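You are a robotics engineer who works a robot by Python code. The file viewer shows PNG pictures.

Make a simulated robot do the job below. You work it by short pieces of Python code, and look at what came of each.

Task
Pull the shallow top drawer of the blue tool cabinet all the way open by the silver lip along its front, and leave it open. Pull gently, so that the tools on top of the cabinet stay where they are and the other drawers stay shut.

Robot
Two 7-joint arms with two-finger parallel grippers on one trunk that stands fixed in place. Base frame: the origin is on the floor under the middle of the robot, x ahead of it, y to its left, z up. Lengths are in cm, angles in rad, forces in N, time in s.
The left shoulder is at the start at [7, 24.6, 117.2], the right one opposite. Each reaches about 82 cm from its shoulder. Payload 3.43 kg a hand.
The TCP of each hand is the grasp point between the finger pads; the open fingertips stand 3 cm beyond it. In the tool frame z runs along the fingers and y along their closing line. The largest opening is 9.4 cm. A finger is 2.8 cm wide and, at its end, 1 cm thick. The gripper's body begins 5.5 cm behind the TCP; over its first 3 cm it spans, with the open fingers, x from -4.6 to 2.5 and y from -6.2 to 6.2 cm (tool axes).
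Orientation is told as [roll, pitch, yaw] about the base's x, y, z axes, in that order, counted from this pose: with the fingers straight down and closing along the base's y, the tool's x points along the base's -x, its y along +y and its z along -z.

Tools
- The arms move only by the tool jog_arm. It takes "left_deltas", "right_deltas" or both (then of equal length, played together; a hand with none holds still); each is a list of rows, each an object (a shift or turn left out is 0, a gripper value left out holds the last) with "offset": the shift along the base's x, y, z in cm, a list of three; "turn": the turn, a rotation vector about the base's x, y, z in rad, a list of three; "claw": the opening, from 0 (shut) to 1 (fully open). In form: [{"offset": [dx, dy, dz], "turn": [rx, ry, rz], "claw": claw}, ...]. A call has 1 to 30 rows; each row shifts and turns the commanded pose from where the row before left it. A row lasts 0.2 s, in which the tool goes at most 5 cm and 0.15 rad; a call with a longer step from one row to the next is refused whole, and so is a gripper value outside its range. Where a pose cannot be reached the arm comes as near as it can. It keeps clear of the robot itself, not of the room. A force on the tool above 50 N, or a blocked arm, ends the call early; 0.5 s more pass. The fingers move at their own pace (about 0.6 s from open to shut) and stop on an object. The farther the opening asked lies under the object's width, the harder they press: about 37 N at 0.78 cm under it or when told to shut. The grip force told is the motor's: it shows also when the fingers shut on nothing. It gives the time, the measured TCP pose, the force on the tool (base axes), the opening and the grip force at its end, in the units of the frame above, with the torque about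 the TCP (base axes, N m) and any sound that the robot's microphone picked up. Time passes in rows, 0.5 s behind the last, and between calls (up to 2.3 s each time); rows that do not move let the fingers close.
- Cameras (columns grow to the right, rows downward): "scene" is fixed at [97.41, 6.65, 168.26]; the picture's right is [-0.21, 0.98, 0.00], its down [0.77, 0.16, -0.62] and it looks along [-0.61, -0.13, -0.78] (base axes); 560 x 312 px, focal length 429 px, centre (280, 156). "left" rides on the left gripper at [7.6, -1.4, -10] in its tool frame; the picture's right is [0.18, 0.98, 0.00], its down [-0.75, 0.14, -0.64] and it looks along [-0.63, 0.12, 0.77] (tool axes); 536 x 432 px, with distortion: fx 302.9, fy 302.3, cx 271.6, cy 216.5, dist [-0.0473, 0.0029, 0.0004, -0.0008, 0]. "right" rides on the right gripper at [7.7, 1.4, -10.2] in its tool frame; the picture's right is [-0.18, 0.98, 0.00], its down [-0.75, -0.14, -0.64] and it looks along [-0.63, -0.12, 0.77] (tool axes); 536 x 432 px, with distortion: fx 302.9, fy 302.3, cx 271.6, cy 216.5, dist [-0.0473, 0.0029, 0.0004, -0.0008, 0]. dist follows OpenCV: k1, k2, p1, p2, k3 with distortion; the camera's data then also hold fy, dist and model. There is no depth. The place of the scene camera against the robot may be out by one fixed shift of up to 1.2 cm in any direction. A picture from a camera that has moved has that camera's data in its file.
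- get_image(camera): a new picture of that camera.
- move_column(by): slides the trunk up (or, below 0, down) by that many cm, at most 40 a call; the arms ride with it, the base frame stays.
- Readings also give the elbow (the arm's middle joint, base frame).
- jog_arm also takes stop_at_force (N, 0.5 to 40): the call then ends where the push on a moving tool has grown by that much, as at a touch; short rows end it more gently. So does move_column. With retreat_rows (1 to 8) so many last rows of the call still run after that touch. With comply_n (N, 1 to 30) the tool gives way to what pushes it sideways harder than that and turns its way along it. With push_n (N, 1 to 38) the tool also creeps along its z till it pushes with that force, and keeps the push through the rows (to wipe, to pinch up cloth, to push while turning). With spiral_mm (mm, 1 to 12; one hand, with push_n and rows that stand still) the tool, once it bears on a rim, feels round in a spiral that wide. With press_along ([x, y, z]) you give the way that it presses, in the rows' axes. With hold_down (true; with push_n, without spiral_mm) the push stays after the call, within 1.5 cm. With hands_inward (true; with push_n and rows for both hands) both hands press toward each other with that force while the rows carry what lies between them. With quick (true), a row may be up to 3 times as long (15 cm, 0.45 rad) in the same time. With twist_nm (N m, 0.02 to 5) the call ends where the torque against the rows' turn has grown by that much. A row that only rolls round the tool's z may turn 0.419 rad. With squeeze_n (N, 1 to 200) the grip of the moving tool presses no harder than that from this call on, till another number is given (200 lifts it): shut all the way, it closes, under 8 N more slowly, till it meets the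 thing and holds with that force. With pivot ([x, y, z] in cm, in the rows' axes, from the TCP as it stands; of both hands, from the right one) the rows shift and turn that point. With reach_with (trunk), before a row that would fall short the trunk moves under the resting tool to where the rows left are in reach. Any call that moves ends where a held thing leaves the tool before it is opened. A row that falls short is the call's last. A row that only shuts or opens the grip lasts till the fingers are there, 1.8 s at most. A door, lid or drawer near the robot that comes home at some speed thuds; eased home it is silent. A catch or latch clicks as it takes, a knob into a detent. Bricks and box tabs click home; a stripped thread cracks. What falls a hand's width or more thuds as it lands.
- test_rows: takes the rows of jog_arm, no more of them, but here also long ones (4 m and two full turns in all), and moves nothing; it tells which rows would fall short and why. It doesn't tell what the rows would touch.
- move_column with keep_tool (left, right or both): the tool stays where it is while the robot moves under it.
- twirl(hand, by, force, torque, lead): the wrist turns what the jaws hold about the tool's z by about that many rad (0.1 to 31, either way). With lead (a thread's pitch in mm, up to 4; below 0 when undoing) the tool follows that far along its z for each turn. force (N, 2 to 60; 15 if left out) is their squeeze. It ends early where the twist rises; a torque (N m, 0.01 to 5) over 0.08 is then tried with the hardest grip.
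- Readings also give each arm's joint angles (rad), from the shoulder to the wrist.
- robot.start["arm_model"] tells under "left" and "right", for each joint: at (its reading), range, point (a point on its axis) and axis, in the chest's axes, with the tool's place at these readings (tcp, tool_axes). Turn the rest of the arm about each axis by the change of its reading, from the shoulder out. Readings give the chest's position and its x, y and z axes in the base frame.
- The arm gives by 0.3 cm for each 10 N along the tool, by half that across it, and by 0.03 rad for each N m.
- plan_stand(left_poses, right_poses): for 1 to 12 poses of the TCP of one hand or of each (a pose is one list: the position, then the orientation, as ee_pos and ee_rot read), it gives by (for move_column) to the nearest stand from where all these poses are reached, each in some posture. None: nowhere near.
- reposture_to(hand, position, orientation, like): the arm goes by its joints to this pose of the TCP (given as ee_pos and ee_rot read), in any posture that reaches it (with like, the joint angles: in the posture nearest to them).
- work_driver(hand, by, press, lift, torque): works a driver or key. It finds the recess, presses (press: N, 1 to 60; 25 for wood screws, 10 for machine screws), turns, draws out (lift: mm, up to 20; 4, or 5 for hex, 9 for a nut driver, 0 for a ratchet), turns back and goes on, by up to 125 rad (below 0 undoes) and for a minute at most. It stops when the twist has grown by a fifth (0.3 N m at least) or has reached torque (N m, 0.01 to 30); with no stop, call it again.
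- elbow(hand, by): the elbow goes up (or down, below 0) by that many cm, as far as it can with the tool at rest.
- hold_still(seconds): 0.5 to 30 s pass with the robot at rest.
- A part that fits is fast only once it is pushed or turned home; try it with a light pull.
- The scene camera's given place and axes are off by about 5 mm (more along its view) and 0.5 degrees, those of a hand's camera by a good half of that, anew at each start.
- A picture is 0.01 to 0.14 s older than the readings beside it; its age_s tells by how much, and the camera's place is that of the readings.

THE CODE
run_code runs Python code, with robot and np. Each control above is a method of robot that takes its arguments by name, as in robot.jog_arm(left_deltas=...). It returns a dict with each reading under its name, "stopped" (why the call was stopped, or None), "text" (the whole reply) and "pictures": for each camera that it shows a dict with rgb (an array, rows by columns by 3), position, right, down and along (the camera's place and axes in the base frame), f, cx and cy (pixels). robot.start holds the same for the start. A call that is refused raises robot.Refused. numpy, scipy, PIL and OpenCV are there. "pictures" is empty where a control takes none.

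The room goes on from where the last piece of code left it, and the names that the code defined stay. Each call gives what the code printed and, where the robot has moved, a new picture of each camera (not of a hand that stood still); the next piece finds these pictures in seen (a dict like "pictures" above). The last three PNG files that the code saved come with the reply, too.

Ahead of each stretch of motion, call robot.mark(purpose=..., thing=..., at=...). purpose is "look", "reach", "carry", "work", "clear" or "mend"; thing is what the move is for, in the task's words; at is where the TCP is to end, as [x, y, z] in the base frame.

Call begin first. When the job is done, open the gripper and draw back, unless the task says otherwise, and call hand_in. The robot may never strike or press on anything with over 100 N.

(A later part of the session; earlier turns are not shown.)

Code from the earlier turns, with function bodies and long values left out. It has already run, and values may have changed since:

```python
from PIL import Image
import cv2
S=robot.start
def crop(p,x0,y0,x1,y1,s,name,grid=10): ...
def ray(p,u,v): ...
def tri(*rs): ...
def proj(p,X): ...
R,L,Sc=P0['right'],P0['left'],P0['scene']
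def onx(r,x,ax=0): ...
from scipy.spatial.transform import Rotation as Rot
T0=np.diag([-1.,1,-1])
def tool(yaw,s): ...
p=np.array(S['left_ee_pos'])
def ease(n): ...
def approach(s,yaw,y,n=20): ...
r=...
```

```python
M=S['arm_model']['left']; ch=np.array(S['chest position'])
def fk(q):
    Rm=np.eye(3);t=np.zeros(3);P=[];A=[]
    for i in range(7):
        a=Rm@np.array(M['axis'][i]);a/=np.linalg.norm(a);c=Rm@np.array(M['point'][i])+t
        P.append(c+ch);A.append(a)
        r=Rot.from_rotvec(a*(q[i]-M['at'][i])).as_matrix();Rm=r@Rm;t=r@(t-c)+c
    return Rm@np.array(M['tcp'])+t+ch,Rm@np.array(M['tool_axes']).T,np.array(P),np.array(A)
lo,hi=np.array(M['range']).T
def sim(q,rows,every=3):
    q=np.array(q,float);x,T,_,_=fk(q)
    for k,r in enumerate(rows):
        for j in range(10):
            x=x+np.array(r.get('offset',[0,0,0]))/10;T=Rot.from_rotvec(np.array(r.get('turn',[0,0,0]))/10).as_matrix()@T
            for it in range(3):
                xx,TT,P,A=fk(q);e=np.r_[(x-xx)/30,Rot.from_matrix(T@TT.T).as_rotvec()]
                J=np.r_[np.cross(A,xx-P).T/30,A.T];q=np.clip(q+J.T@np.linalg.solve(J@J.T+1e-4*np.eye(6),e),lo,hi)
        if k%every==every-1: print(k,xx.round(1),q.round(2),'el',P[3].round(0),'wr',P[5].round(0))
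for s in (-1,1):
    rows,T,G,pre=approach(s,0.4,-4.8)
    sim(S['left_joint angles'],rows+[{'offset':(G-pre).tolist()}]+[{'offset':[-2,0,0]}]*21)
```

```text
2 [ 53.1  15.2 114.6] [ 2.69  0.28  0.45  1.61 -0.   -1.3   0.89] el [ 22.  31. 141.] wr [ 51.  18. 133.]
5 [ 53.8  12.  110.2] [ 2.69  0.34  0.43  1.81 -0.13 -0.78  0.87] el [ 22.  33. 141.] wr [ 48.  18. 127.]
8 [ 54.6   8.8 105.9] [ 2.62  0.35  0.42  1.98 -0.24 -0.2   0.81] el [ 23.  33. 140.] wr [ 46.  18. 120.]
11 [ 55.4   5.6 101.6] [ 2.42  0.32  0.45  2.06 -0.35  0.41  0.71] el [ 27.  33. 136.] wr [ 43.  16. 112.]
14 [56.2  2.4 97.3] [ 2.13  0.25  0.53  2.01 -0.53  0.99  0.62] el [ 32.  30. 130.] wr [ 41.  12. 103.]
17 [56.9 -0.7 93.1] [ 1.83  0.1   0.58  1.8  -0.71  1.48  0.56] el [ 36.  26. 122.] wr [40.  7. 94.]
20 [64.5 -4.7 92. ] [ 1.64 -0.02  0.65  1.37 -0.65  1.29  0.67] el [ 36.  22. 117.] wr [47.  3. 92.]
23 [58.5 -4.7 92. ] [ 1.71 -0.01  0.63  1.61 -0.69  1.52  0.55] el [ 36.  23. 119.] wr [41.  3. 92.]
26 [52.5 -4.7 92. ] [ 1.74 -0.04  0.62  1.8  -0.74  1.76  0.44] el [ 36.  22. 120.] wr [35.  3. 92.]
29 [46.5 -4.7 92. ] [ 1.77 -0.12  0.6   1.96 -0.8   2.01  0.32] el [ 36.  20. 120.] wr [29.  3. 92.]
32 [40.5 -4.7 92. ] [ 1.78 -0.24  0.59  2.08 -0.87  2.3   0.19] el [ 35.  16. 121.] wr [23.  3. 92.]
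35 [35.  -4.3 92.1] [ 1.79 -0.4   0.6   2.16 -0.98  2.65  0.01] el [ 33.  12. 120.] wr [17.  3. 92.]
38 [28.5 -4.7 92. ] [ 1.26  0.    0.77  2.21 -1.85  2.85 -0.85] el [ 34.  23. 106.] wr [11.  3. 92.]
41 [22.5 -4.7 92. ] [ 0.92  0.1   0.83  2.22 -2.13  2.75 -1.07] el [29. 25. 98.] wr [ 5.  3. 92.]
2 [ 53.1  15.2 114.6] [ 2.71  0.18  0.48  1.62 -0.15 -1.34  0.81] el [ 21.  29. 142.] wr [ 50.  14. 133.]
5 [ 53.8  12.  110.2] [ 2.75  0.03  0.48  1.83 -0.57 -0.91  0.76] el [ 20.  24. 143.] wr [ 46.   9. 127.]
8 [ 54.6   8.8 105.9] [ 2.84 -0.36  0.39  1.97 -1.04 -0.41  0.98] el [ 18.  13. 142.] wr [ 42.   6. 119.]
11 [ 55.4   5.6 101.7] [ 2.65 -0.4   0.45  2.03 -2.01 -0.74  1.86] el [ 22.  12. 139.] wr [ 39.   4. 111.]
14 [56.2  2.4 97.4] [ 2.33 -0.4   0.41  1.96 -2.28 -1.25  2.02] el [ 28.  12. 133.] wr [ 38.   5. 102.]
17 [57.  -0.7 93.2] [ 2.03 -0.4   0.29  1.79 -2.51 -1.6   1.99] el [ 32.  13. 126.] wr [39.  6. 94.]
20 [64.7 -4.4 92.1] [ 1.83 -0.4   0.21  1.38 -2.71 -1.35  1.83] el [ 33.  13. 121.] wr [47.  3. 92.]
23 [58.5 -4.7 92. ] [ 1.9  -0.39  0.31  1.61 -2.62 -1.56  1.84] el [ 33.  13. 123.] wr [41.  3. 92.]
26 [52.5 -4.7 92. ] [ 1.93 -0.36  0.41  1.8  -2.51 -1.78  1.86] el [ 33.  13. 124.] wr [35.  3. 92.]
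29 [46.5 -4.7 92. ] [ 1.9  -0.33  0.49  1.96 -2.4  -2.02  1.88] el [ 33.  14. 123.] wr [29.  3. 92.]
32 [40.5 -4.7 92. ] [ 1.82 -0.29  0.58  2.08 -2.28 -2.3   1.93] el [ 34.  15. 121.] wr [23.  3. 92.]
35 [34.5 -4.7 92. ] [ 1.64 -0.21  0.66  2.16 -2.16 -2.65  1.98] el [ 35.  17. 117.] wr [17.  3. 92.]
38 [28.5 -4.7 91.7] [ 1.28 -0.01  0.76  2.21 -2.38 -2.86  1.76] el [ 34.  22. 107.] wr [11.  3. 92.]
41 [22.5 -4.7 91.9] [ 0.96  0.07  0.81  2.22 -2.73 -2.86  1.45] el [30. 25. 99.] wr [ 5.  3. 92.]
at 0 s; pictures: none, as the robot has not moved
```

```python
for up,yaw,y in ((0,0.6,-3),(0,0.75,-3),(0,0.6,3),(8,0.45,-3),(8,0.6,-3)):
    print('---',up,yaw,y)
    ch=np.array(S['chest position'])+[0,0,up]; p=np.array(S['left_ee_pos'])+[0,0,up]
    rows,T,G,pre=approach(-1,yaw,y)
    import io,contextlib
    b=io.StringIO()
    with contextlib.redirect_stdout(b): sim(S['left_joint angles'],rows+[{'offset':(G-pre).tolist()}]+[{'offset':[-2,0,0]}]*21)
    print('\n'.join(b.getvalue().split('\n')[6:]))
ch=np.array(S['chest position']); p=np.array(S['left_ee_pos'])
```

```text
--- 0 0.6 -3
20 [64.5 -2.9 92. ] [ 1.43  0.31  1.    1.4  -1.06  0.93  0.7 ] el [ 35.  31. 112.] wr [49.  8. 92.]
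23 [58.5 -2.9 92. ] [ 1.44  0.39  0.98  1.65 -1.05  1.1   0.51] el [ 34.  33. 112.] wr [43.  8. 92.]
26 [52.5 -2.9 92. ] [ 1.43  0.45  0.96  1.85 -1.09  1.26  0.34] el [ 34.  35. 111.] wr [37.  8. 92.]
29 [46.5 -2.9 92. ] [ 1.38  0.48  0.94  2.02 -1.16  1.43  0.17] el [ 33.  36. 110.] wr [31.  8. 92.]
32 [40.5 -2.9 92. ] [ 1.31  0.49  0.92  2.15 -1.27  1.6  -0.  ] el [ 32.  36. 108.] wr [25.  8. 92.]
35 [34.5 -2.9 92. ] [ 1.2   0.48  0.9   2.25 -1.42  1.76 -0.19] el [ 31.  36. 106.] wr [19.  8. 92.]
38 [28.5 -2.9 92. ] [ 1.04  0.46  0.89  2.32 -1.61  1.9  -0.39] el [ 29.  35. 102.] wr [13.  8. 92.]
41 [22.5 -2.9 92. ] [ 0.84  0.43  0.87  2.34 -1.82  1.99 -0.57] el [26. 35. 98.] wr [ 7.  8. 92.]

--- 0 0.75 -3
20 [64.5 -2.9 92. ] [ 1.01  0.45  1.63  1.36 -1.48  0.41  0.84] el [ 30.  35. 103.] wr [51. 10. 92.]
23 [58.5 -2.9 92. ] [ 0.96  0.56  1.6   1.62 -1.27  0.52  0.51] el [ 28.  38. 102.] wr [45. 10. 92.]
26 [52.5 -2.9 92. ] [ 0.91  0.65  1.55  1.83 -1.2   0.66  0.31] el [ 27.  40. 102.] wr [39. 10. 92.]
29 [46.5 -2.9 92. ] [ 0.85  0.71  1.51  2.01 -1.22  0.79  0.15] el [ 25.  41. 101.] wr [33. 10. 92.]
32 [40.5 -2.9 92. ] [ 0.76  0.76  1.47  2.15 -1.29  0.91  0.02] el [ 23.  42. 100.] wr [27. 10. 92.]
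35 [34.5 -2.9 92. ] [ 0.66  0.78  1.42  2.27 -1.4   1.02 -0.1 ] el [21. 43. 99.] wr [21. 10. 92.]
38 [28.5 -2.9 92. ] [ 0.53  0.78  1.35  2.34 -1.55  1.12 -0.21] el [18. 43. 97.] wr [15. 10. 92.]
41 [22.5 -2.9 92. ] [ 0.4   0.77  1.28  2.38 -1.74  1.21 -0.3 ] el [15. 43. 96.] wr [ 9. 10. 92.]

--- 0 0.6 3
20 [64.5  3.1 92. ] [ 1.36  0.52  1.12  1.49 -1.21  0.83  0.74] el [ 33.  37. 110.] wr [49. 14. 92.]
23 [58.5  3.1 92. ] [ 1.35  0.62  1.1   1.73 -1.18  0.96  0.54] el [ 31.  39. 110.] wr [43. 14. 92.]
26 [52.5  3.1 92. ] [ 1.32  0.7   1.07  1.94 -1.21  1.09  0.37] el [ 30.  41. 110.] wr [37. 14. 92.]
29 [46.5  3.1 92. ] [ 1.27  0.76  1.04  2.11 -1.27  1.22  0.22] el [ 28.  43. 109.] wr [31. 14. 92.]
32 [40.5  3.1 92. ] [ 1.19  0.8   1.01  2.25 -1.38  1.36  0.07] el [ 27.  44. 107.] wr [25. 14. 92.]
35 [34.5  3.1 92. ] [ 1.07  0.81  0.97  2.35 -1.53  1.49 -0.08] el [ 25.  44. 105.] wr [19. 14. 92.]
38 [28.5  3.1 92. ] [ 0.92  0.81  0.93  2.42 -1.71  1.61 -0.24] el [ 23.  44. 102.] wr [13. 14. 92.]
41 [22.5  3.1 92. ] [ 0.74  0.79  0.88  2.44 -1.92  1.7  -0.38] el [20. 44. 99.] wr [ 7. 14. 92.]

--- 8 0.45 -3
20 [64.5 -2.9 92. ] [ 1.35  0.06  0.76  1.15 -0.94  1.2   0.73] el [ 35.  24. 117.] wr [47.  5. 92.]
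23 [58.5 -2.9 92. ] [ 1.38  0.12  0.74  1.41 -0.98  1.41  0.55] el [ 35.  26. 118.] wr [41.  5. 92.]
26 [52.5 -2.9 92. ] [ 1.39  0.15  0.72  1.61 -1.05  1.61  0.39] el [ 35.  27. 118.] wr [35.  5. 92.]
29 [46.5 -2.9 92. ] [ 1.36  0.15  0.7   1.76 -1.16  1.82  0.22] el [ 35.  27. 117.] wr [29.  5. 92.]
32 [40.5 -2.9 92. ] [ 1.31  0.14  0.69  1.88 -1.3   2.04  0.03] el [ 34.  27. 115.] wr [23.  5. 92.]
35 [34.5 -2.9 92. ] [ 1.2   0.13  0.68  1.97 -1.5   2.24 -0.19] el [ 33.  27. 113.] wr [17.  5. 92.]
38 [28.5 -2.9 92. ] [ 1.04  0.15  0.7   2.01 -1.74  2.39 -0.44] el [ 31.  27. 108.] wr [11.  5. 92.]
41 [22.5 -2.9 92. ] [ 0.83  0.19  0.73  2.02 -1.98  2.44 -0.64] el [ 27.  28. 104.] wr [ 5.  5. 92.]

--- 8 0.6 -3
20 [64.5 -2.9 92. ] [ 1.21  0.22  1.04  1.13 -1.28  0.94  0.84] el [ 33.  28. 113.] wr [49.  8. 92.]
23 [58.5 -2.9 92. ] [ 1.2   0.33  1.04  1.4  -1.25  1.08  0.61] el [ 33.  32. 114.] wr [43.  8. 92.]
26 [52.5 -2.9 92. ] [ 1.17  0.4   1.02  1.61 -1.28  1.22  0.43] el [ 32.  34. 113.] wr [37.  8. 92.]
29 [46.5 -2.9 92. ] [ 1.12  0.45  1.01  1.78 -1.34  1.36  0.26] el [ 31.  35. 112.] wr [31.  8. 92.]
32 [40.5 -2.9 92. ] [ 1.04  0.48  0.99  1.9  -1.44  1.49  0.1 ] el [ 29.  36. 110.] wr [25.  8. 92.]
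35 [34.5 -2.9 92. ] [ 0.94  0.49  0.97  2.   -1.57  1.61 -0.05] el [ 28.  36. 108.] wr [19.  8. 92.]
38 [28.5 -2.9 92. ] [ 0.81  0.49  0.94  2.05 -1.71  1.72 -0.19] el [ 25.  36. 105.] wr [13.  8. 92.]
41 [22.5 -2.9 92. ] [ 0.66  0.47  0.92  2.07 -1.88  1.81 -0.33] el [ 22.  36. 103.] wr [ 7.  8. 92.]
at 0 s; pictures: none, as the robot has not moved
```

```python
rows,T,G,pre=approach(-1,0.6,-3,n=17)
print(max(np.linalg.norm(r['turn']) for r in rows))
t=robot.test_rows(left_deltas=rows+[{'offset':(G-pre).tolist()},{'offset':[-30,0,0]}]+[{'offset':[-2,0,0]}]*7);print(t['text'])
if t['text'].startswith('every'):
    robot.mark(purpose='reach',thing='silver lip of the top drawer',at=G.tolist())
    r=robot.jog_arm(left_deltas=rows);print(r['text'])
```

```text
0.12432165955312388
every row is in reach
clock: 3.9
left_ee_pos: [57.95, 1.57, 92.05]
left_ee_rot: [-1.57, -0.001, 0.97]
left_wrist_force: [-0.5, 0.2, -0.4]
left_moment: [-0.01, 0.0, 0.01]
left_opening: 6.01
left_grasp_force: 0.2
left_joint angles: [1.454, 0.534, 0.963, 1.733, -1.138, 1.068, 0.553]
left_elbow: [33.06, 37.28, 112.8]
right_ee_pos: [53.6, -23.78, 116.36]
right_ee_rot: [0.0, 0.0, -0.001]
right_wrist_force: [-0.3, 0.3, 0.3]
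right_moment: [0.0, -0.01, -0.02]
right_opening: 9.41
right_grasp_force: 0.1
right_joint angles: [2.67, 0.356, 0.394, 1.484, 2.171, 1.602, 3.009]
right_elbow: [22.25, -33.62, 140.46]
left joints allow a turn about the tool's z of: [4.014, -2.618]
trunk travel left (down, up): [-75.2, 8.8]
chest position: [0.03, -0.0, 117.03]
chest axes: [[1.0, 0.0, -0.0002], [0.0, 1.0, 0.0001], [0.0002, -0.0001, 1.0]]
at 4 s; pictures: scene, left
```

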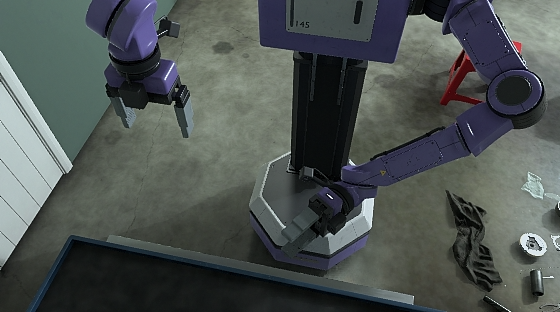

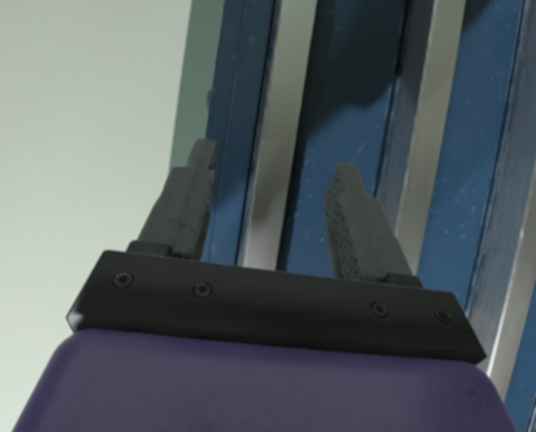

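```python
L1=seen['left'];print(L1['position'])
a=crop(L1,180,0,480,290,4,None,20)
for (x,z),c in [((65.3,93.3),(255,0,0)),((65.3,91.1),(255,0,0)),((65.3,82.8),(0,255,0)),((65.3,80.5),(0,255,0)),((68.6,82.8),(0,255,255)),((68.6,93.3),(0,255,255)),((68.6,97.4),(255,0,255))]:
    for u,v in proj(L1,[[x,y,z] for y in np.arange(-10,12,1.)]):
        cv2.circle(a,(int((u-180+.5)*4),int((v+.5)*4)),2,c,-1)
Image.fromarray(a).save('a.png')
g=L1['rgb'].astype(float)[...,0]
for v in (20,100,200,250):
    d=np.gradient(g[v-1:v+2].mean(0))
    print(v,[(u,round(d[u]),onx(ray(L1,u,v),65.3)[2]) for u in range(230,530) if abs(d[u])>5 and abs(d[u])==abs(d[u-3:u+4]).max()])
```

```text
[45.47  0.95 93.48]
20 [(273, 14, np.float64(92.93)), (279, 13, np.float64(92.56)), (314, -34, np.float64(90.34)), (403, -8, np.float64(84.39)), (431, 24, np.float64(82.4)), (462, -27, np.float64(80.11)), (522, 15, np.float64(75.41))]
100 [(260, 10, np.float64(93.0)), (266, 14, np.float64(92.63)), (302, -28, np.float64(90.32)), (389, -12, np.float64(84.46)), (394, 10, np.float64(84.11)), (417, 19, np.float64(82.47)), (418, 19, np.float64(82.4)), (449, -20, np.float64(80.1)), (508, 14, np.float64(75.47))]
200 [(246, 19, np.float64(92.97)), (254, -10, np.float64(92.45)), (286, -24, np.float64(90.36)), (297, 10, np.float64(89.63)), (400, 12, np.float64(82.43)), (430, -16, np.float64(80.18)), (490, 12, np.float64(75.4)), (495, 6, np.float64(74.98)), (527, 8, np.float64(72.23))]
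250 [(239, 20, np.float64(92.95)), (245, 16, np.float64(92.56)), (278, -28, np.float64(90.37)), (289, 10, np.float64(89.63)), (402, 13, np.float64(81.58)), (421, -17, np.float64(80.13)), (480, 13, np.float64(75.38)), (516, 12, np.float64(72.26))]
at 4 s; pictures: a.png
```

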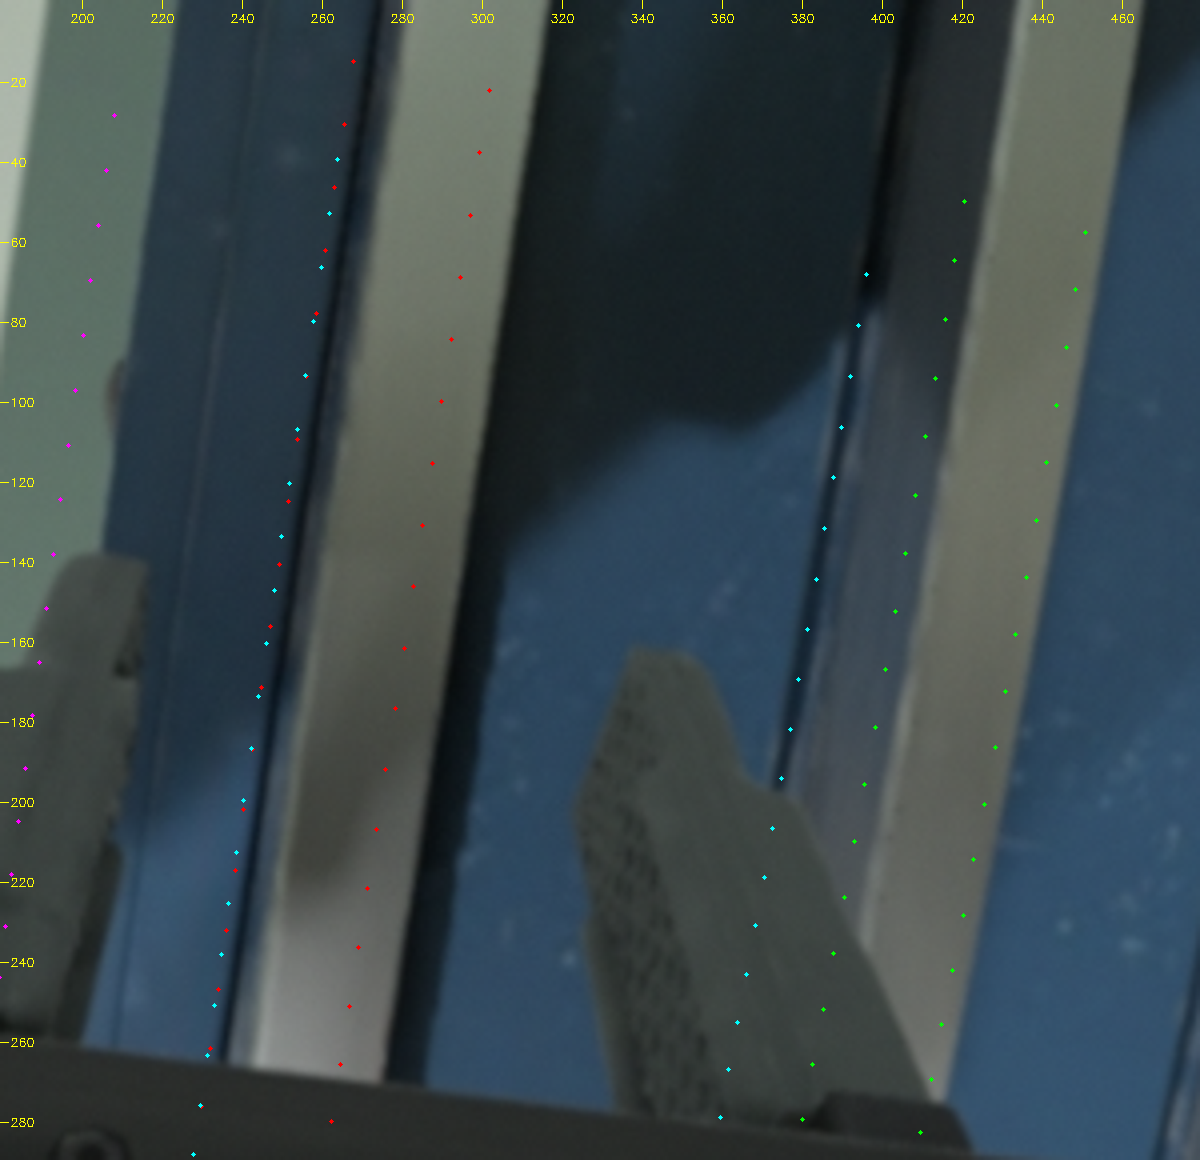

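```python
def brief(r): print({k:r[k] for k in r if k.startswith('left') or k in('stopped','clock')}); print([l for l in r['text'].split('\n') if not l.startswith(('left','right','chest','trunk','clock'))])
G=np.array([64.9,-3.2,91.5]); d=G-np.array(r['left_ee_pos'])
robot.mark(purpose='reach',thing='silver lip of the top drawer',at=G.tolist())
r=robot.jog_arm(left_deltas=[{'offset':(d/9).tolist()}]*9,stop_at_force=6);brief(r)
if not r['stopped']:
    r=robot.jog_arm(left_deltas=[{'claw':0}]);brief(r)
```

```text
{'stopped': None, 'clock': 8.0, 'left_ee_pos': [64.82, -3.28, 91.43], 'left_ee_rot': [-1.568, -0.002, 0.967], 'left_wrist_force': [1.5, -0.2, 0.0], 'left_moment': [-0.03, 0.0, 0.02], 'left_opening': 6.01, 'left_grasp_force': 0.1, 'left_joint angles': [1.396, 0.304, 1.031, 1.361, -1.082, 0.906, 0.712], 'left_elbow': [34.92, 31.11, 110.93], "left joints allow a turn about the tool's z of": [4.189, -5.061]}
[]
{'stopped': None, 'clock': 8.9, 'left_ee_pos': [64.94, -3.29, 91.64], 'left_ee_rot': [-1.57, -0.004, 0.967], 'left_wrist_force': [0.8, -1.7, 1.9], 'left_mean force': [0.43, -1.03, 1.99], 'left_moment': [-0.03, 0.08, -0.07], 'left_opening': 2.81, 'left_grasp_force': 37.0, 'left_joint angles': [1.396, 0.305, 1.033, 1.363, -1.086, 0.906, 0.712], 'left_elbow': [34.92, 31.11, 110.93], "left joints allow a turn about the tool's z of": [4.189, -5.061]}
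[]
at 9 s; pictures: scene, left
```

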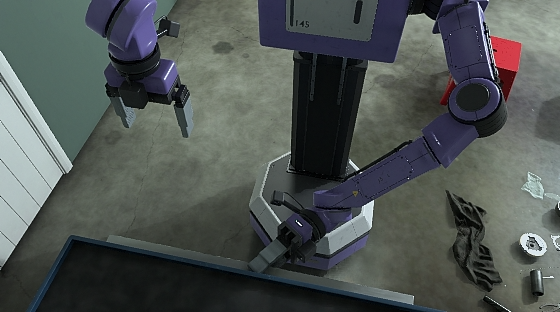

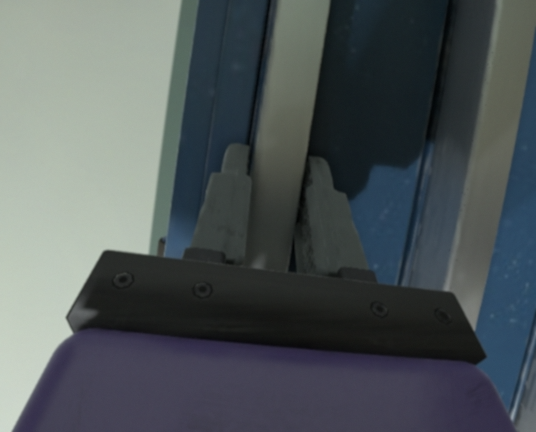

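```python
L2=seen['left'];S2=seen['scene']
crop(L2,170,110,400,290,5,'a.png',20)
q=robot.get_image(camera='right');R2=q['pictures']['right'];print(q['text'])
crop(R2,150,0,536,350,3,'b.png',50)
print(robot.test_rows(left_deltas=[{'offset':[-1.5,0,0]}]*28)['text'])
```

```text
taken
every row is in reach
at 9 s; pictures: scene, a.png, b.png
```

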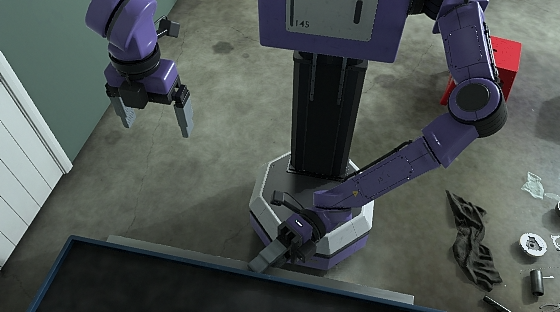

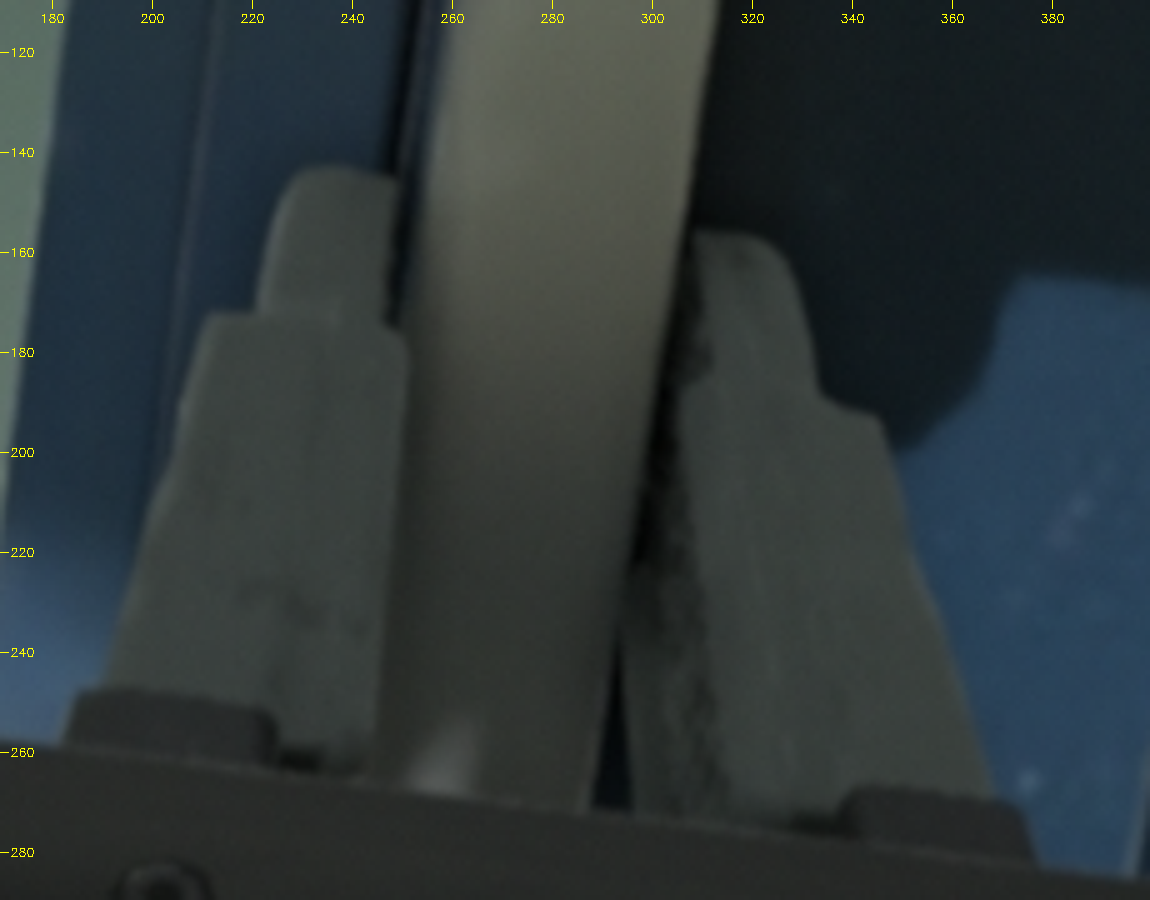

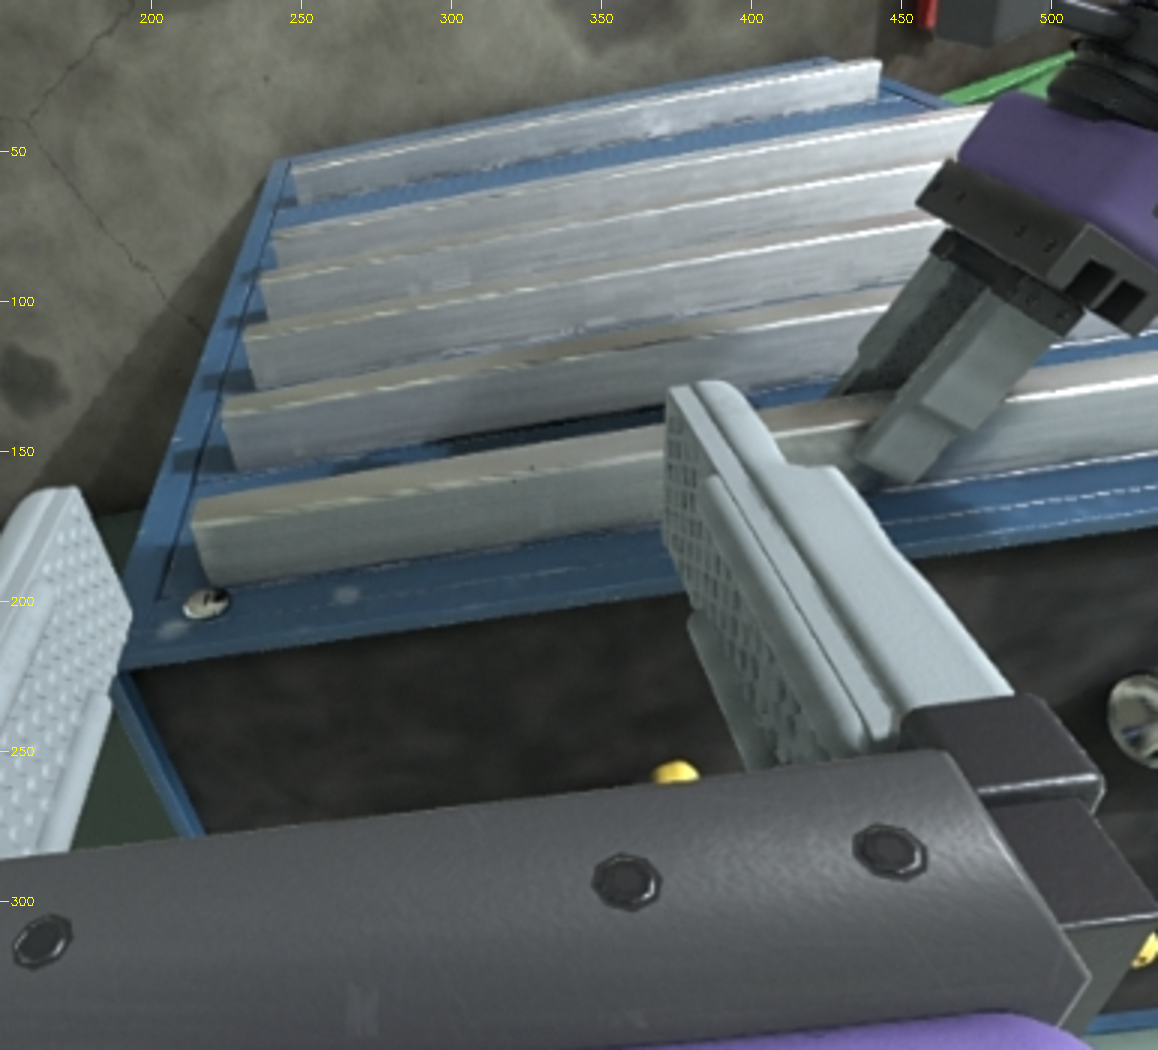

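```python
robot.mark(purpose='work',thing='top drawer of the blue tool cabinet',at=[41,-3.3,91.6])
r=robot.jog_arm(left_deltas=[{'offset':[-a,0,0]} for a in [0.2,0.3,0.4]+[1.0]*23],stop_at_force=22,comply_n=8);brief(r)
q=robot.get_image(camera='right');R3=q['pictures']['right'];crop(R3,0,0,536,432,2,'b.png',50)
```

```text
{'stopped': None, 'clock': 19.3, 'left_ee_pos': [41.35, -3.13, 91.7], 'left_ee_rot': [-1.574, -0.006, 0.97], 'left_wrist_force': [4.1, 1.3, 6.0], 'left_moment': [0.11, -0.01, -0.04], 'left_opening': 2.81, 'left_grasp_force': 36.8, 'left_joint angles': [1.311, 0.469, 0.918, 2.117, -1.267, 1.585, 0.021], 'left_elbow': [32.66, 35.66, 108.49], "left joints allow a turn about the tool's z of": [3.491, -3.142]}
[]
at 19 s; pictures: scene, left, b.png
```

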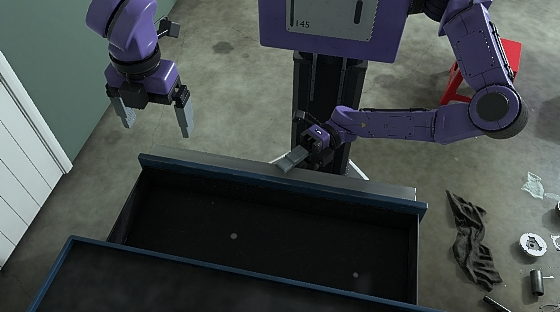

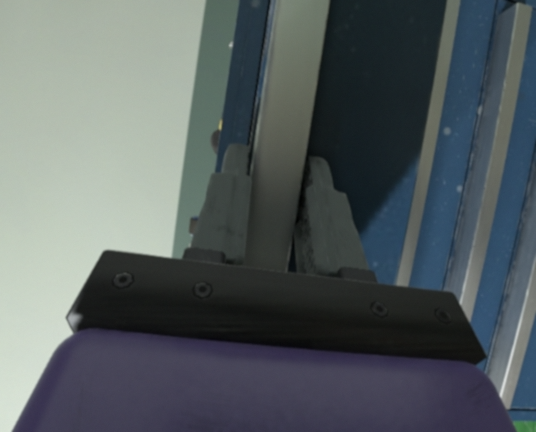

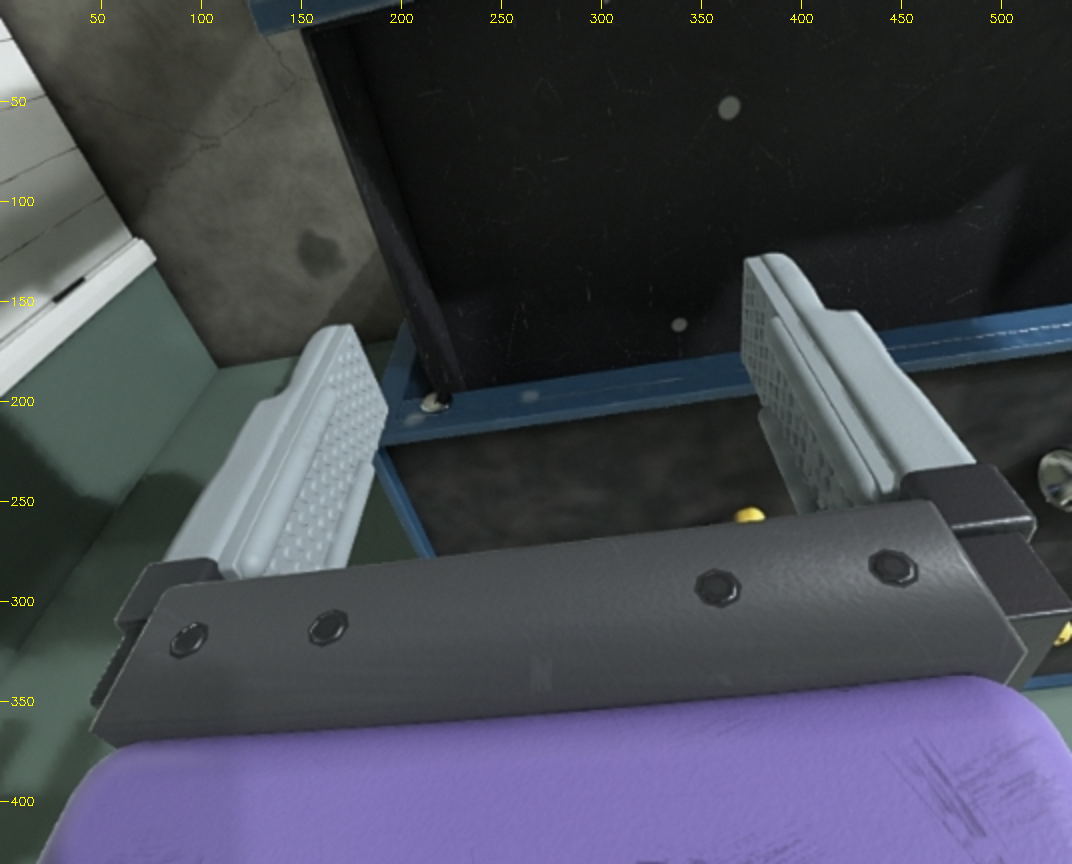

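```python
robot.mark(purpose='work',thing='top drawer of the blue tool cabinet',at=[30,-3.1,91.7])
r=robot.jog_arm(left_deltas=[{'offset':[-0.4,0,0]}]*30,stop_at_force=10,comply_n=8);brief(r)
q=robot.get_image(camera='right');R3=q['pictures']['right'];crop(R3,0,0,536,432,2,'b.png',50)
```

```text
{'stopped': None, 'clock': 25.8, 'left_ee_pos': [29.26, -3.17, 91.54], 'left_ee_rot': [-1.574, -0.007, 0.971], 'left_wrist_force': [3.8, 0.2, 2.9], 'left_moment': [0.11, -0.15, 0.08], 'left_opening': 2.81, 'left_grasp_force': 36.8, 'left_joint angles': [1.059, 0.438, 0.876, 2.286, -1.599, 1.902, -0.363], 'left_elbow': [29.69, 34.88, 102.27], "left joints allow a turn about the tool's z of": [2.618, -3.316]}
[]
at 26 s; pictures: scene, left, b.png
```

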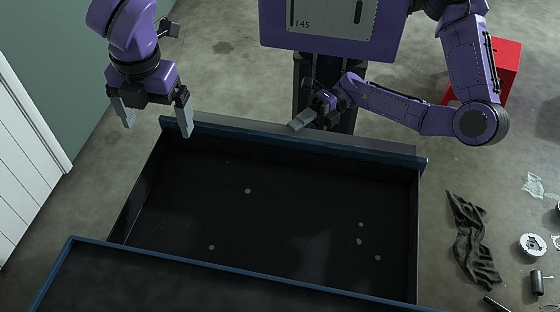

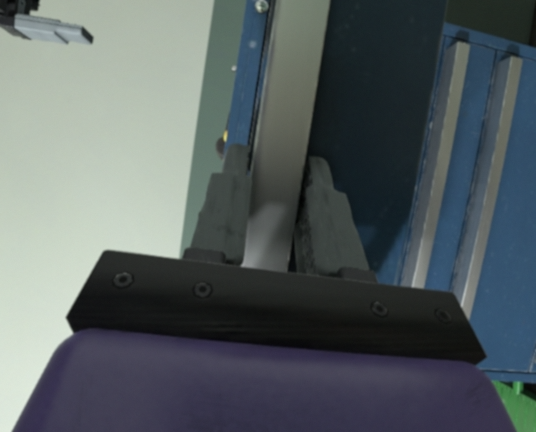

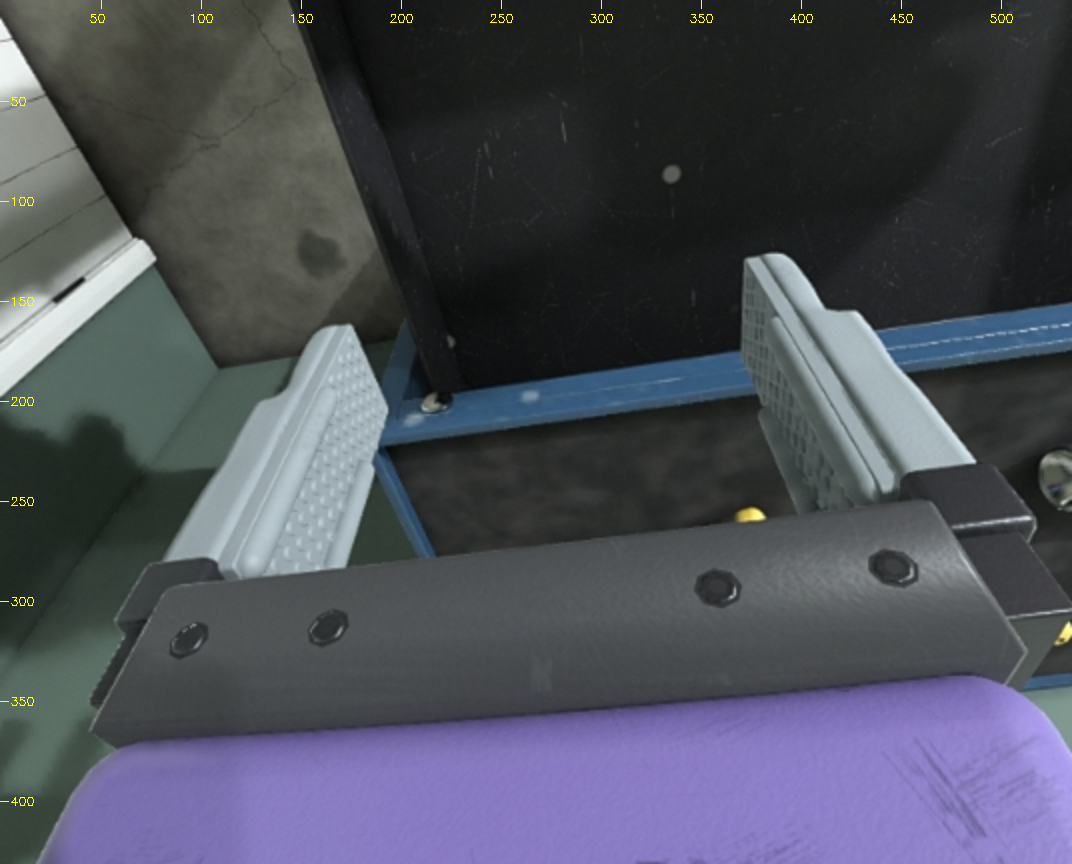

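```python
print(robot.test_rows(left_deltas=[{'offset':[-1,0,0]}]*20)['text'])
for dx in (2,4,6,8,10):
    print(dx,robot.test_rows(left_deltas=[{'offset':[-dx,0,0]}]+[{'offset':[-1,1,0]}]*9)['text'][:170])
crop(seen['scene'],230,0,540,200,4,'a.png',50)
```

```text
left hand would fall short: row 16, 17, 18, 19, 20 (row 16: the arm would meet the robot's body; short by 0.9 cm and 0.0 rad; no clear posture reaches the last pose from here; it does with the tool turned by [-0.209, -0.314, -0.367] rad about the base axes; with reach_with the robot looks for a place from which the rows are in reach)
2 every row is in reach
4 every row is in reach
6 every row is in reach
8 every row is in reach
10 every row is in reach
at 26 s; pictures: scene, a.png
```

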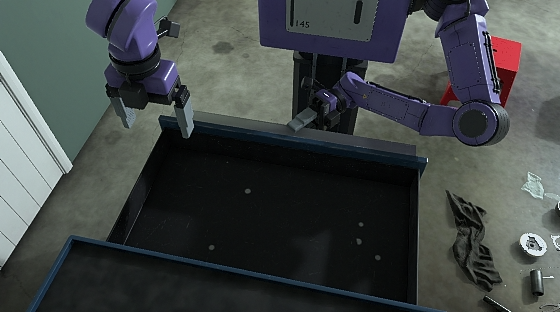

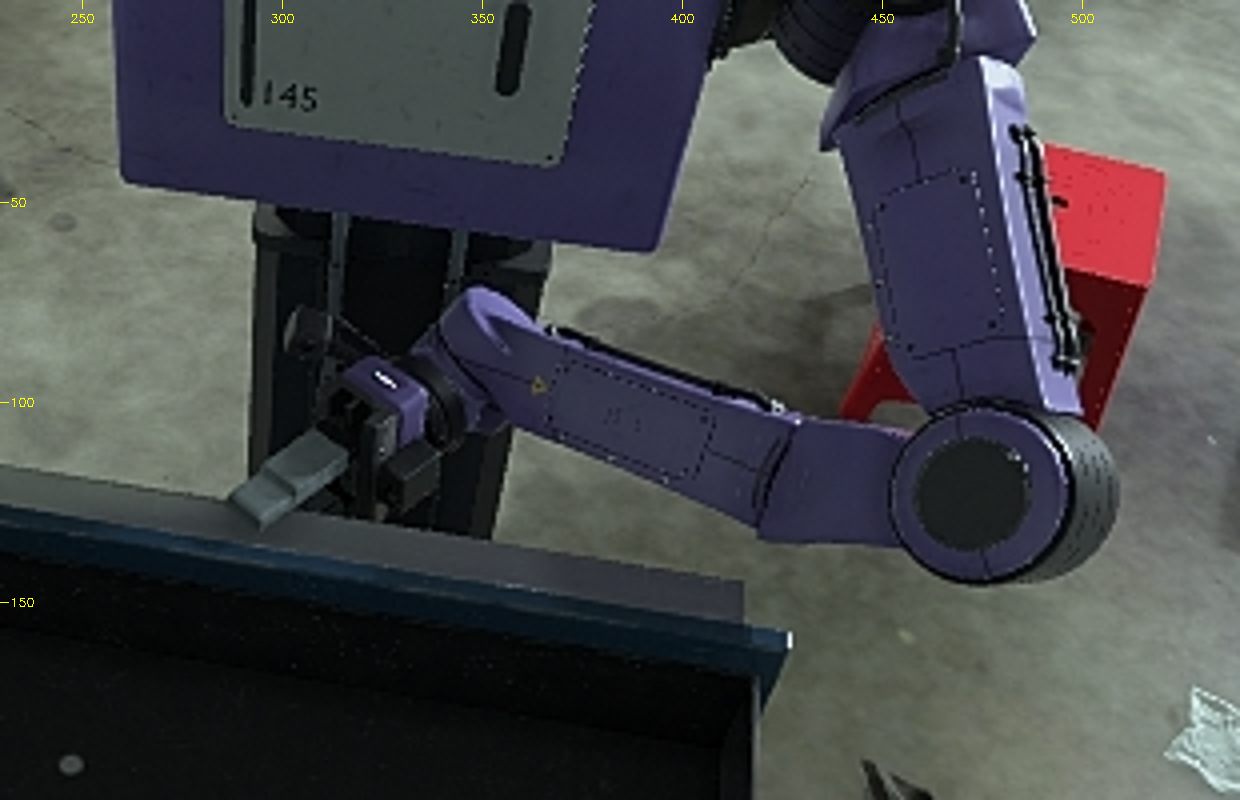

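```python
def track(q,d,n=10,turn=(0,0,0)):
    q=np.array(q,float);x,T,_,_=fk(q)
    for j in range(n):
        x=x+np.array(d)/n;T=Rot.from_rotvec(np.array(turn)/n).as_matrix()@T
        for it in range(3):
            xx,TT,P,A=fk(q);e=np.r_[(x-xx)/30,Rot.from_matrix(T@TT.T).as_rotvec()]
            J=np.r_[np.cross(A,xx-P).T/30,A.T];q=np.clip(q+J.T@np.linalg.solve(J@J.T+1e-4*np.eye(6),e),lo,hi)
    return q
def boxd(pts,l,h): return np.linalg.norm(pts-np.clip(pts,l,h),axis=1)
def clear(q,lipx):
    x,T,P,A=fk(q);out=[]
    for a,b in ((P[3]-3*A[3],P[3]+3*A[3]),(P[3],P[4]),(P[4],P[5])):
        pts=np.linspace(a,b,20)
        out.append(round(min(boxd(pts,[lipx,-34,90.3],[lipx+4,24.1,93]).min(),boxd(pts,[lipx+3.2,-36,83],[70,26.3,93]).min()),1))
    return out,P[3].round(1),P[4].round(1),P[5].round(1)
q0=r['left_joint angles']
for dx in (0,2,4,6,8,10):
    print(dx,clear(track(q0,[-dx,0,0]),29.8-dx))
x,T,P,A=fk(q0);print(proj(Sc,P[3:6]),A[3])
print(onx(ray(Sc,415.5,145),92.8,2),onx(ray(Sc,427.5,157.5),93,2),onx(ray(Sc,413.7,295.2),92.8,2))
```

```text
0 ([np.float64(12.7), np.float64(6.0), np.float64(6.0)], array([ 29.8,  34.9, 102.1]), array([25.7, 25.9, 97. ]), array([13.4,  7.6, 91.3]))
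2 ([np.float64(11.3), np.float64(4.8), np.float64(4.8)], array([ 28.9,  34.7, 100.7]), array([24.4, 25.7, 96. ]), array([11.4,  7.6, 91.3]))
4 ([np.float64(10.0), np.float64(3.8), np.float64(3.8)], array([27.9, 34.5, 99.3]), array([22.9, 25.6, 95. ]), array([ 9.4,  7.6, 91.3]))
6 ([np.float64(8.7), np.float64(3.0), np.float64(3.0)], array([26.7, 34.3, 97.9]), array([21.3, 25.4, 94. ]), array([ 7.4,  7.6, 91.3]))
8 ([np.float64(7.6), np.float64(2.5), np.float64(2.5)], array([25.4, 34.1, 96.5]), array([19.6, 25.3, 93. ]), array([ 5.4,  7.6, 91.3]))
10 ([np.float64(6.6), np.float64(2.2), np.float64(2.2)], array([23.9, 33.9, 95.3]), array([17.9, 25.1, 92.1]), array([ 3.4,  7.6, 91.3]))
[[479.26624109 126.94710724]
 [428.41578681 122.99742955]
 [350.20886239  93.36494326]] [-0.61287558  0.57973409 -0.53692822]
[29.11 24.06 92.8 ] [32.46 26.69 93.  ] [64.87 24.22 92.8 ]
at 26 s; pictures: none, as the robot has not moved
```

```python
def swivel(q,by):
    q=np.array(q,float);x,T,P,A=fk(q);z=P[3][2]+by
    for it in range(200):
        xx,TT,P,A=fk(q);e=np.r_[(x-xx)/30,Rot.from_matrix(T@TT.T).as_rotvec(),np.clip(z-P[3][2],-.2,.2)/30]
        je=np.zeros(7);je[:3]=np.cross(A[:3],P[3]-P[:3])[:,2]/30
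        J=np.r_[np.cross(A,xx-P).T/30,A.T,[je]];q=np.clip(q+J.T@np.linalg.solve(J@J.T+1e-4*np.eye(7),e),lo,hi)
    return q
for by in (-3,-5,-7,5):
    qq=swivel(q0,by);print('elbow',by,qq.round(2))
    for dx in (0,4,8,12): print('  ',dx,clear(track(qq,[-dx,0,0]),29.6-dx))
ch=np.array(S['chest position'])+[0,0,8]
qq=track(q0,[0,0,-8]);print('trunk')
for dx in (0,4,8,12): print('  ',dx,clear(track(qq,[-dx,0,0]),29.6-dx))
ch=np.array(S['chest position'])
```

```text
elbow -3 [ 0.86  0.56  1.03  2.29 -1.61  1.68 -0.36]
   0 ([np.float64(13.6), np.float64(8.1), np.float64(8.0)], array([25.7, 37.9, 99.1]), array([22.8, 28. , 94.9]), array([13.4,  7.6, 91.3]))
   4 ([np.float64(11.3), np.float64(6.7), np.float64(6.7)], array([23.7, 37.4, 97. ]), array([19.9, 27.7, 93.3]), array([ 9.4,  7.6, 91.3]))
   8 ([np.float64(9.6), np.float64(5.8), np.float64(5.8)], array([21.4, 36.9, 94.9]), array([16.8, 27.3, 91.8]), array([ 5.4,  7.6, 91.3]))
   12 ([np.float64(8.6), np.float64(5.1), np.float64(5.1)], array([18.6, 36.4, 93.1]), array([13.4, 26.9, 90.5]), array([ 1.4,  7.6, 91.3]))
elbow -5 [ 0.69  0.63  1.18  2.29 -1.61  1.52 -0.35]
   0 ([np.float64(15.7), np.float64(10.7), np.float64(10.5)], array([22.1, 39.5, 97.1]), array([20.2, 29.2, 93.4]), array([13.4,  7.6, 91.3]))
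   4 ([np.float64(13.7), np.float64(9.6), np.float64(9.5)], array([20.1, 39.2, 95.5]), array([17.3, 28.9, 92.2]), array([ 9.4,  7.6, 91.3]))
   8 ([np.float64(12.2), np.float64(8.7), np.float64(8.6)], array([17.7, 38.7, 94. ]), array([14.2, 28.6, 91.1]), array([ 5.4,  7.6, 91.3]))
   12 ([np.float64(11.0), np.float64(7.9), np.float64(7.8)], array([15.2, 38.2, 92.6]), array([10.9, 28.2, 90.2]), array([ 1.4,  7.6, 91.3]))
elbow -7 [ 0.46  0.69  1.38  2.29 -1.62  1.32 -0.34]
   0 ([np.float64(19.0), np.float64(14.2), np.float64(13.6)], array([17.3, 40.7, 95.1]), array([16.7, 30.1, 92. ]), array([13.4,  7.6, 91.3]))
   4 ([np.float64(17.5), np.float64(13.2), np.float64(12.7)], array([15.2, 40.5, 94.1]), array([13.8, 29.9, 91.2]), array([ 9.4,  7.6, 91.3]))
   8 ([np.float64(16.0), np.float64(12.3), np.float64(11.9)], array([12.9, 40.3, 93.2]), array([10.7, 29.7, 90.6]), array([ 5.4,  7.6, 91.3]))
   12 ([np.float64(14.8), np.float64(11.4), np.float64(11.1)], array([10.5, 39.9, 92.5]), array([ 7.5, 29.5, 90.1]), array([ 1.4,  7.6, 91.3]))
elbow 5 [ 1.3   0.21  0.7   2.29 -1.59  2.23 -0.37]
   0 ([np.float64(13.3), np.float64(7.7), np.float64(7.0)], array([ 34. ,  28.9, 107.1]), array([ 28.8,  21.6, 100.6]), array([13.4,  7.6, 91.3]))
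   4 ([np.float64(10.0), np.float64(4.8), np.float64(4.3)], array([ 32.2,  29.2, 103.3]), array([26. , 21.7, 97.8]), array([ 9.4,  7.6, 91.3]))
   8 ([np.float64(7.1), np.float64(2.0), np.float64(1.8)], array([29.6, 29.5, 99.4]), array([22.7, 21.9, 95. ]), array([ 5.4,  7.6, 91.3]))
   12 ([np.float64(4.1), np.float64(0.0), np.float64(0.0)], array([26.4, 29.6, 95.9]), array([18.9, 22.1, 92.5]), array([ 1.4,  7.6, 91.3]))
trunk
   0 ([np.float64(16.3), np.float64(8.9), np.float64(8.8)], array([ 28.6,  32.9, 107.3]), array([ 25. ,  24.8, 100.6]), array([13.4,  7.6, 91.3]))
   4 ([np.float64(14.0), np.float64(7.0), np.float64(7.0)], array([ 26.6,  32.9, 105.2]), array([22.1, 24.8, 99. ]), array([ 9.4,  7.6, 91.3]))
   8 ([np.float64(11.9), np.float64(5.2), np.float64(5.2)], array([ 24.3,  32.8, 103.1]), array([19.1, 24.7, 97.5]), array([ 5.4,  7.6, 91.3]))
   12 ([np.float64(9.8), np.float64(3.6), np.float64(3.6)], array([ 21.6,  32.6, 101.1]), array([15.7, 24.6, 96.1]), array([ 1.4,  7.6, 91.3]))
at 26 s; pictures: none, as the robot has not moved
```

```python
robot.mark(purpose='work',thing='top drawer of the blue tool cabinet',at=[23,-3.2,91.6])
r=robot.elbow(hand='left',by=-4);brief(r)
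c=clear(track(r['left_joint angles'],[-9,0,0]),20.6);print(c)
if not r['stopped'] and min(c[0])>5.5:
    r=robot.jog_arm(left_deltas=[{'offset':[-0.3,0,0]}]*30,stop_at_force=10,comply_n=8);brief(r)
q=robot.get_image(camera='right');R3=q['pictures']['right'];crop(R3,0,0,536,432,2,'b.png',50)
```

```text
{'stopped': None, 'clock': 26.9, 'left_ee_pos': [29.04, -3.26, 91.53], 'left_ee_rot': [-1.572, -0.006, 0.968], 'left_wrist_force': [2.4, 3.3, 4.1], 'left_moment': [0.2, 0.05, 0.05], 'left_opening': 2.81, 'left_grasp_force': 37.3, 'left_joint angles': [0.822, 0.581, 1.07, 2.29, -1.606, 1.635, -0.354], 'left_elbow': [24.73, 38.38, 99.1]}
[]
([np.float64(9.9), np.float64(6.4), np.float64(6.4)], array([19.8, 37.3, 94.2]), array([15.3, 27.6, 91.3]), array([ 4.4,  7.6, 91.4]))
{'stopped': "stopped in row 10 (left hand): the force on the tool changed by as much as was asked; the commanded pose now lies on the row's line, as far along as the tool got", 'clock': 29.2, 'left_ee_pos': [27.21, -3.09, 91.52], 'left_ee_rot': [-1.574, -0.003, 0.97], 'left_wrist_force': [5.6, 2.0, -1.2], 'left_moment': [-0.06, -0.09, -0.05], 'left_opening': 2.81, 'left_grasp_force': 37.3, 'left_joint angles': [0.777, 0.571, 1.054, 2.3, -1.663, 1.674, -0.401], 'left_elbow': [23.92, 38.1, 97.43], "left joints allow a turn about the tool's z of": [2.618, -3.316]}
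["stopped in row 10 (left hand): the force on the tool changed by as much as was asked; the commanded pose now lies on the row's line, as far along as the tool got"]
at 29 s; pictures: scene, left, b.png
```

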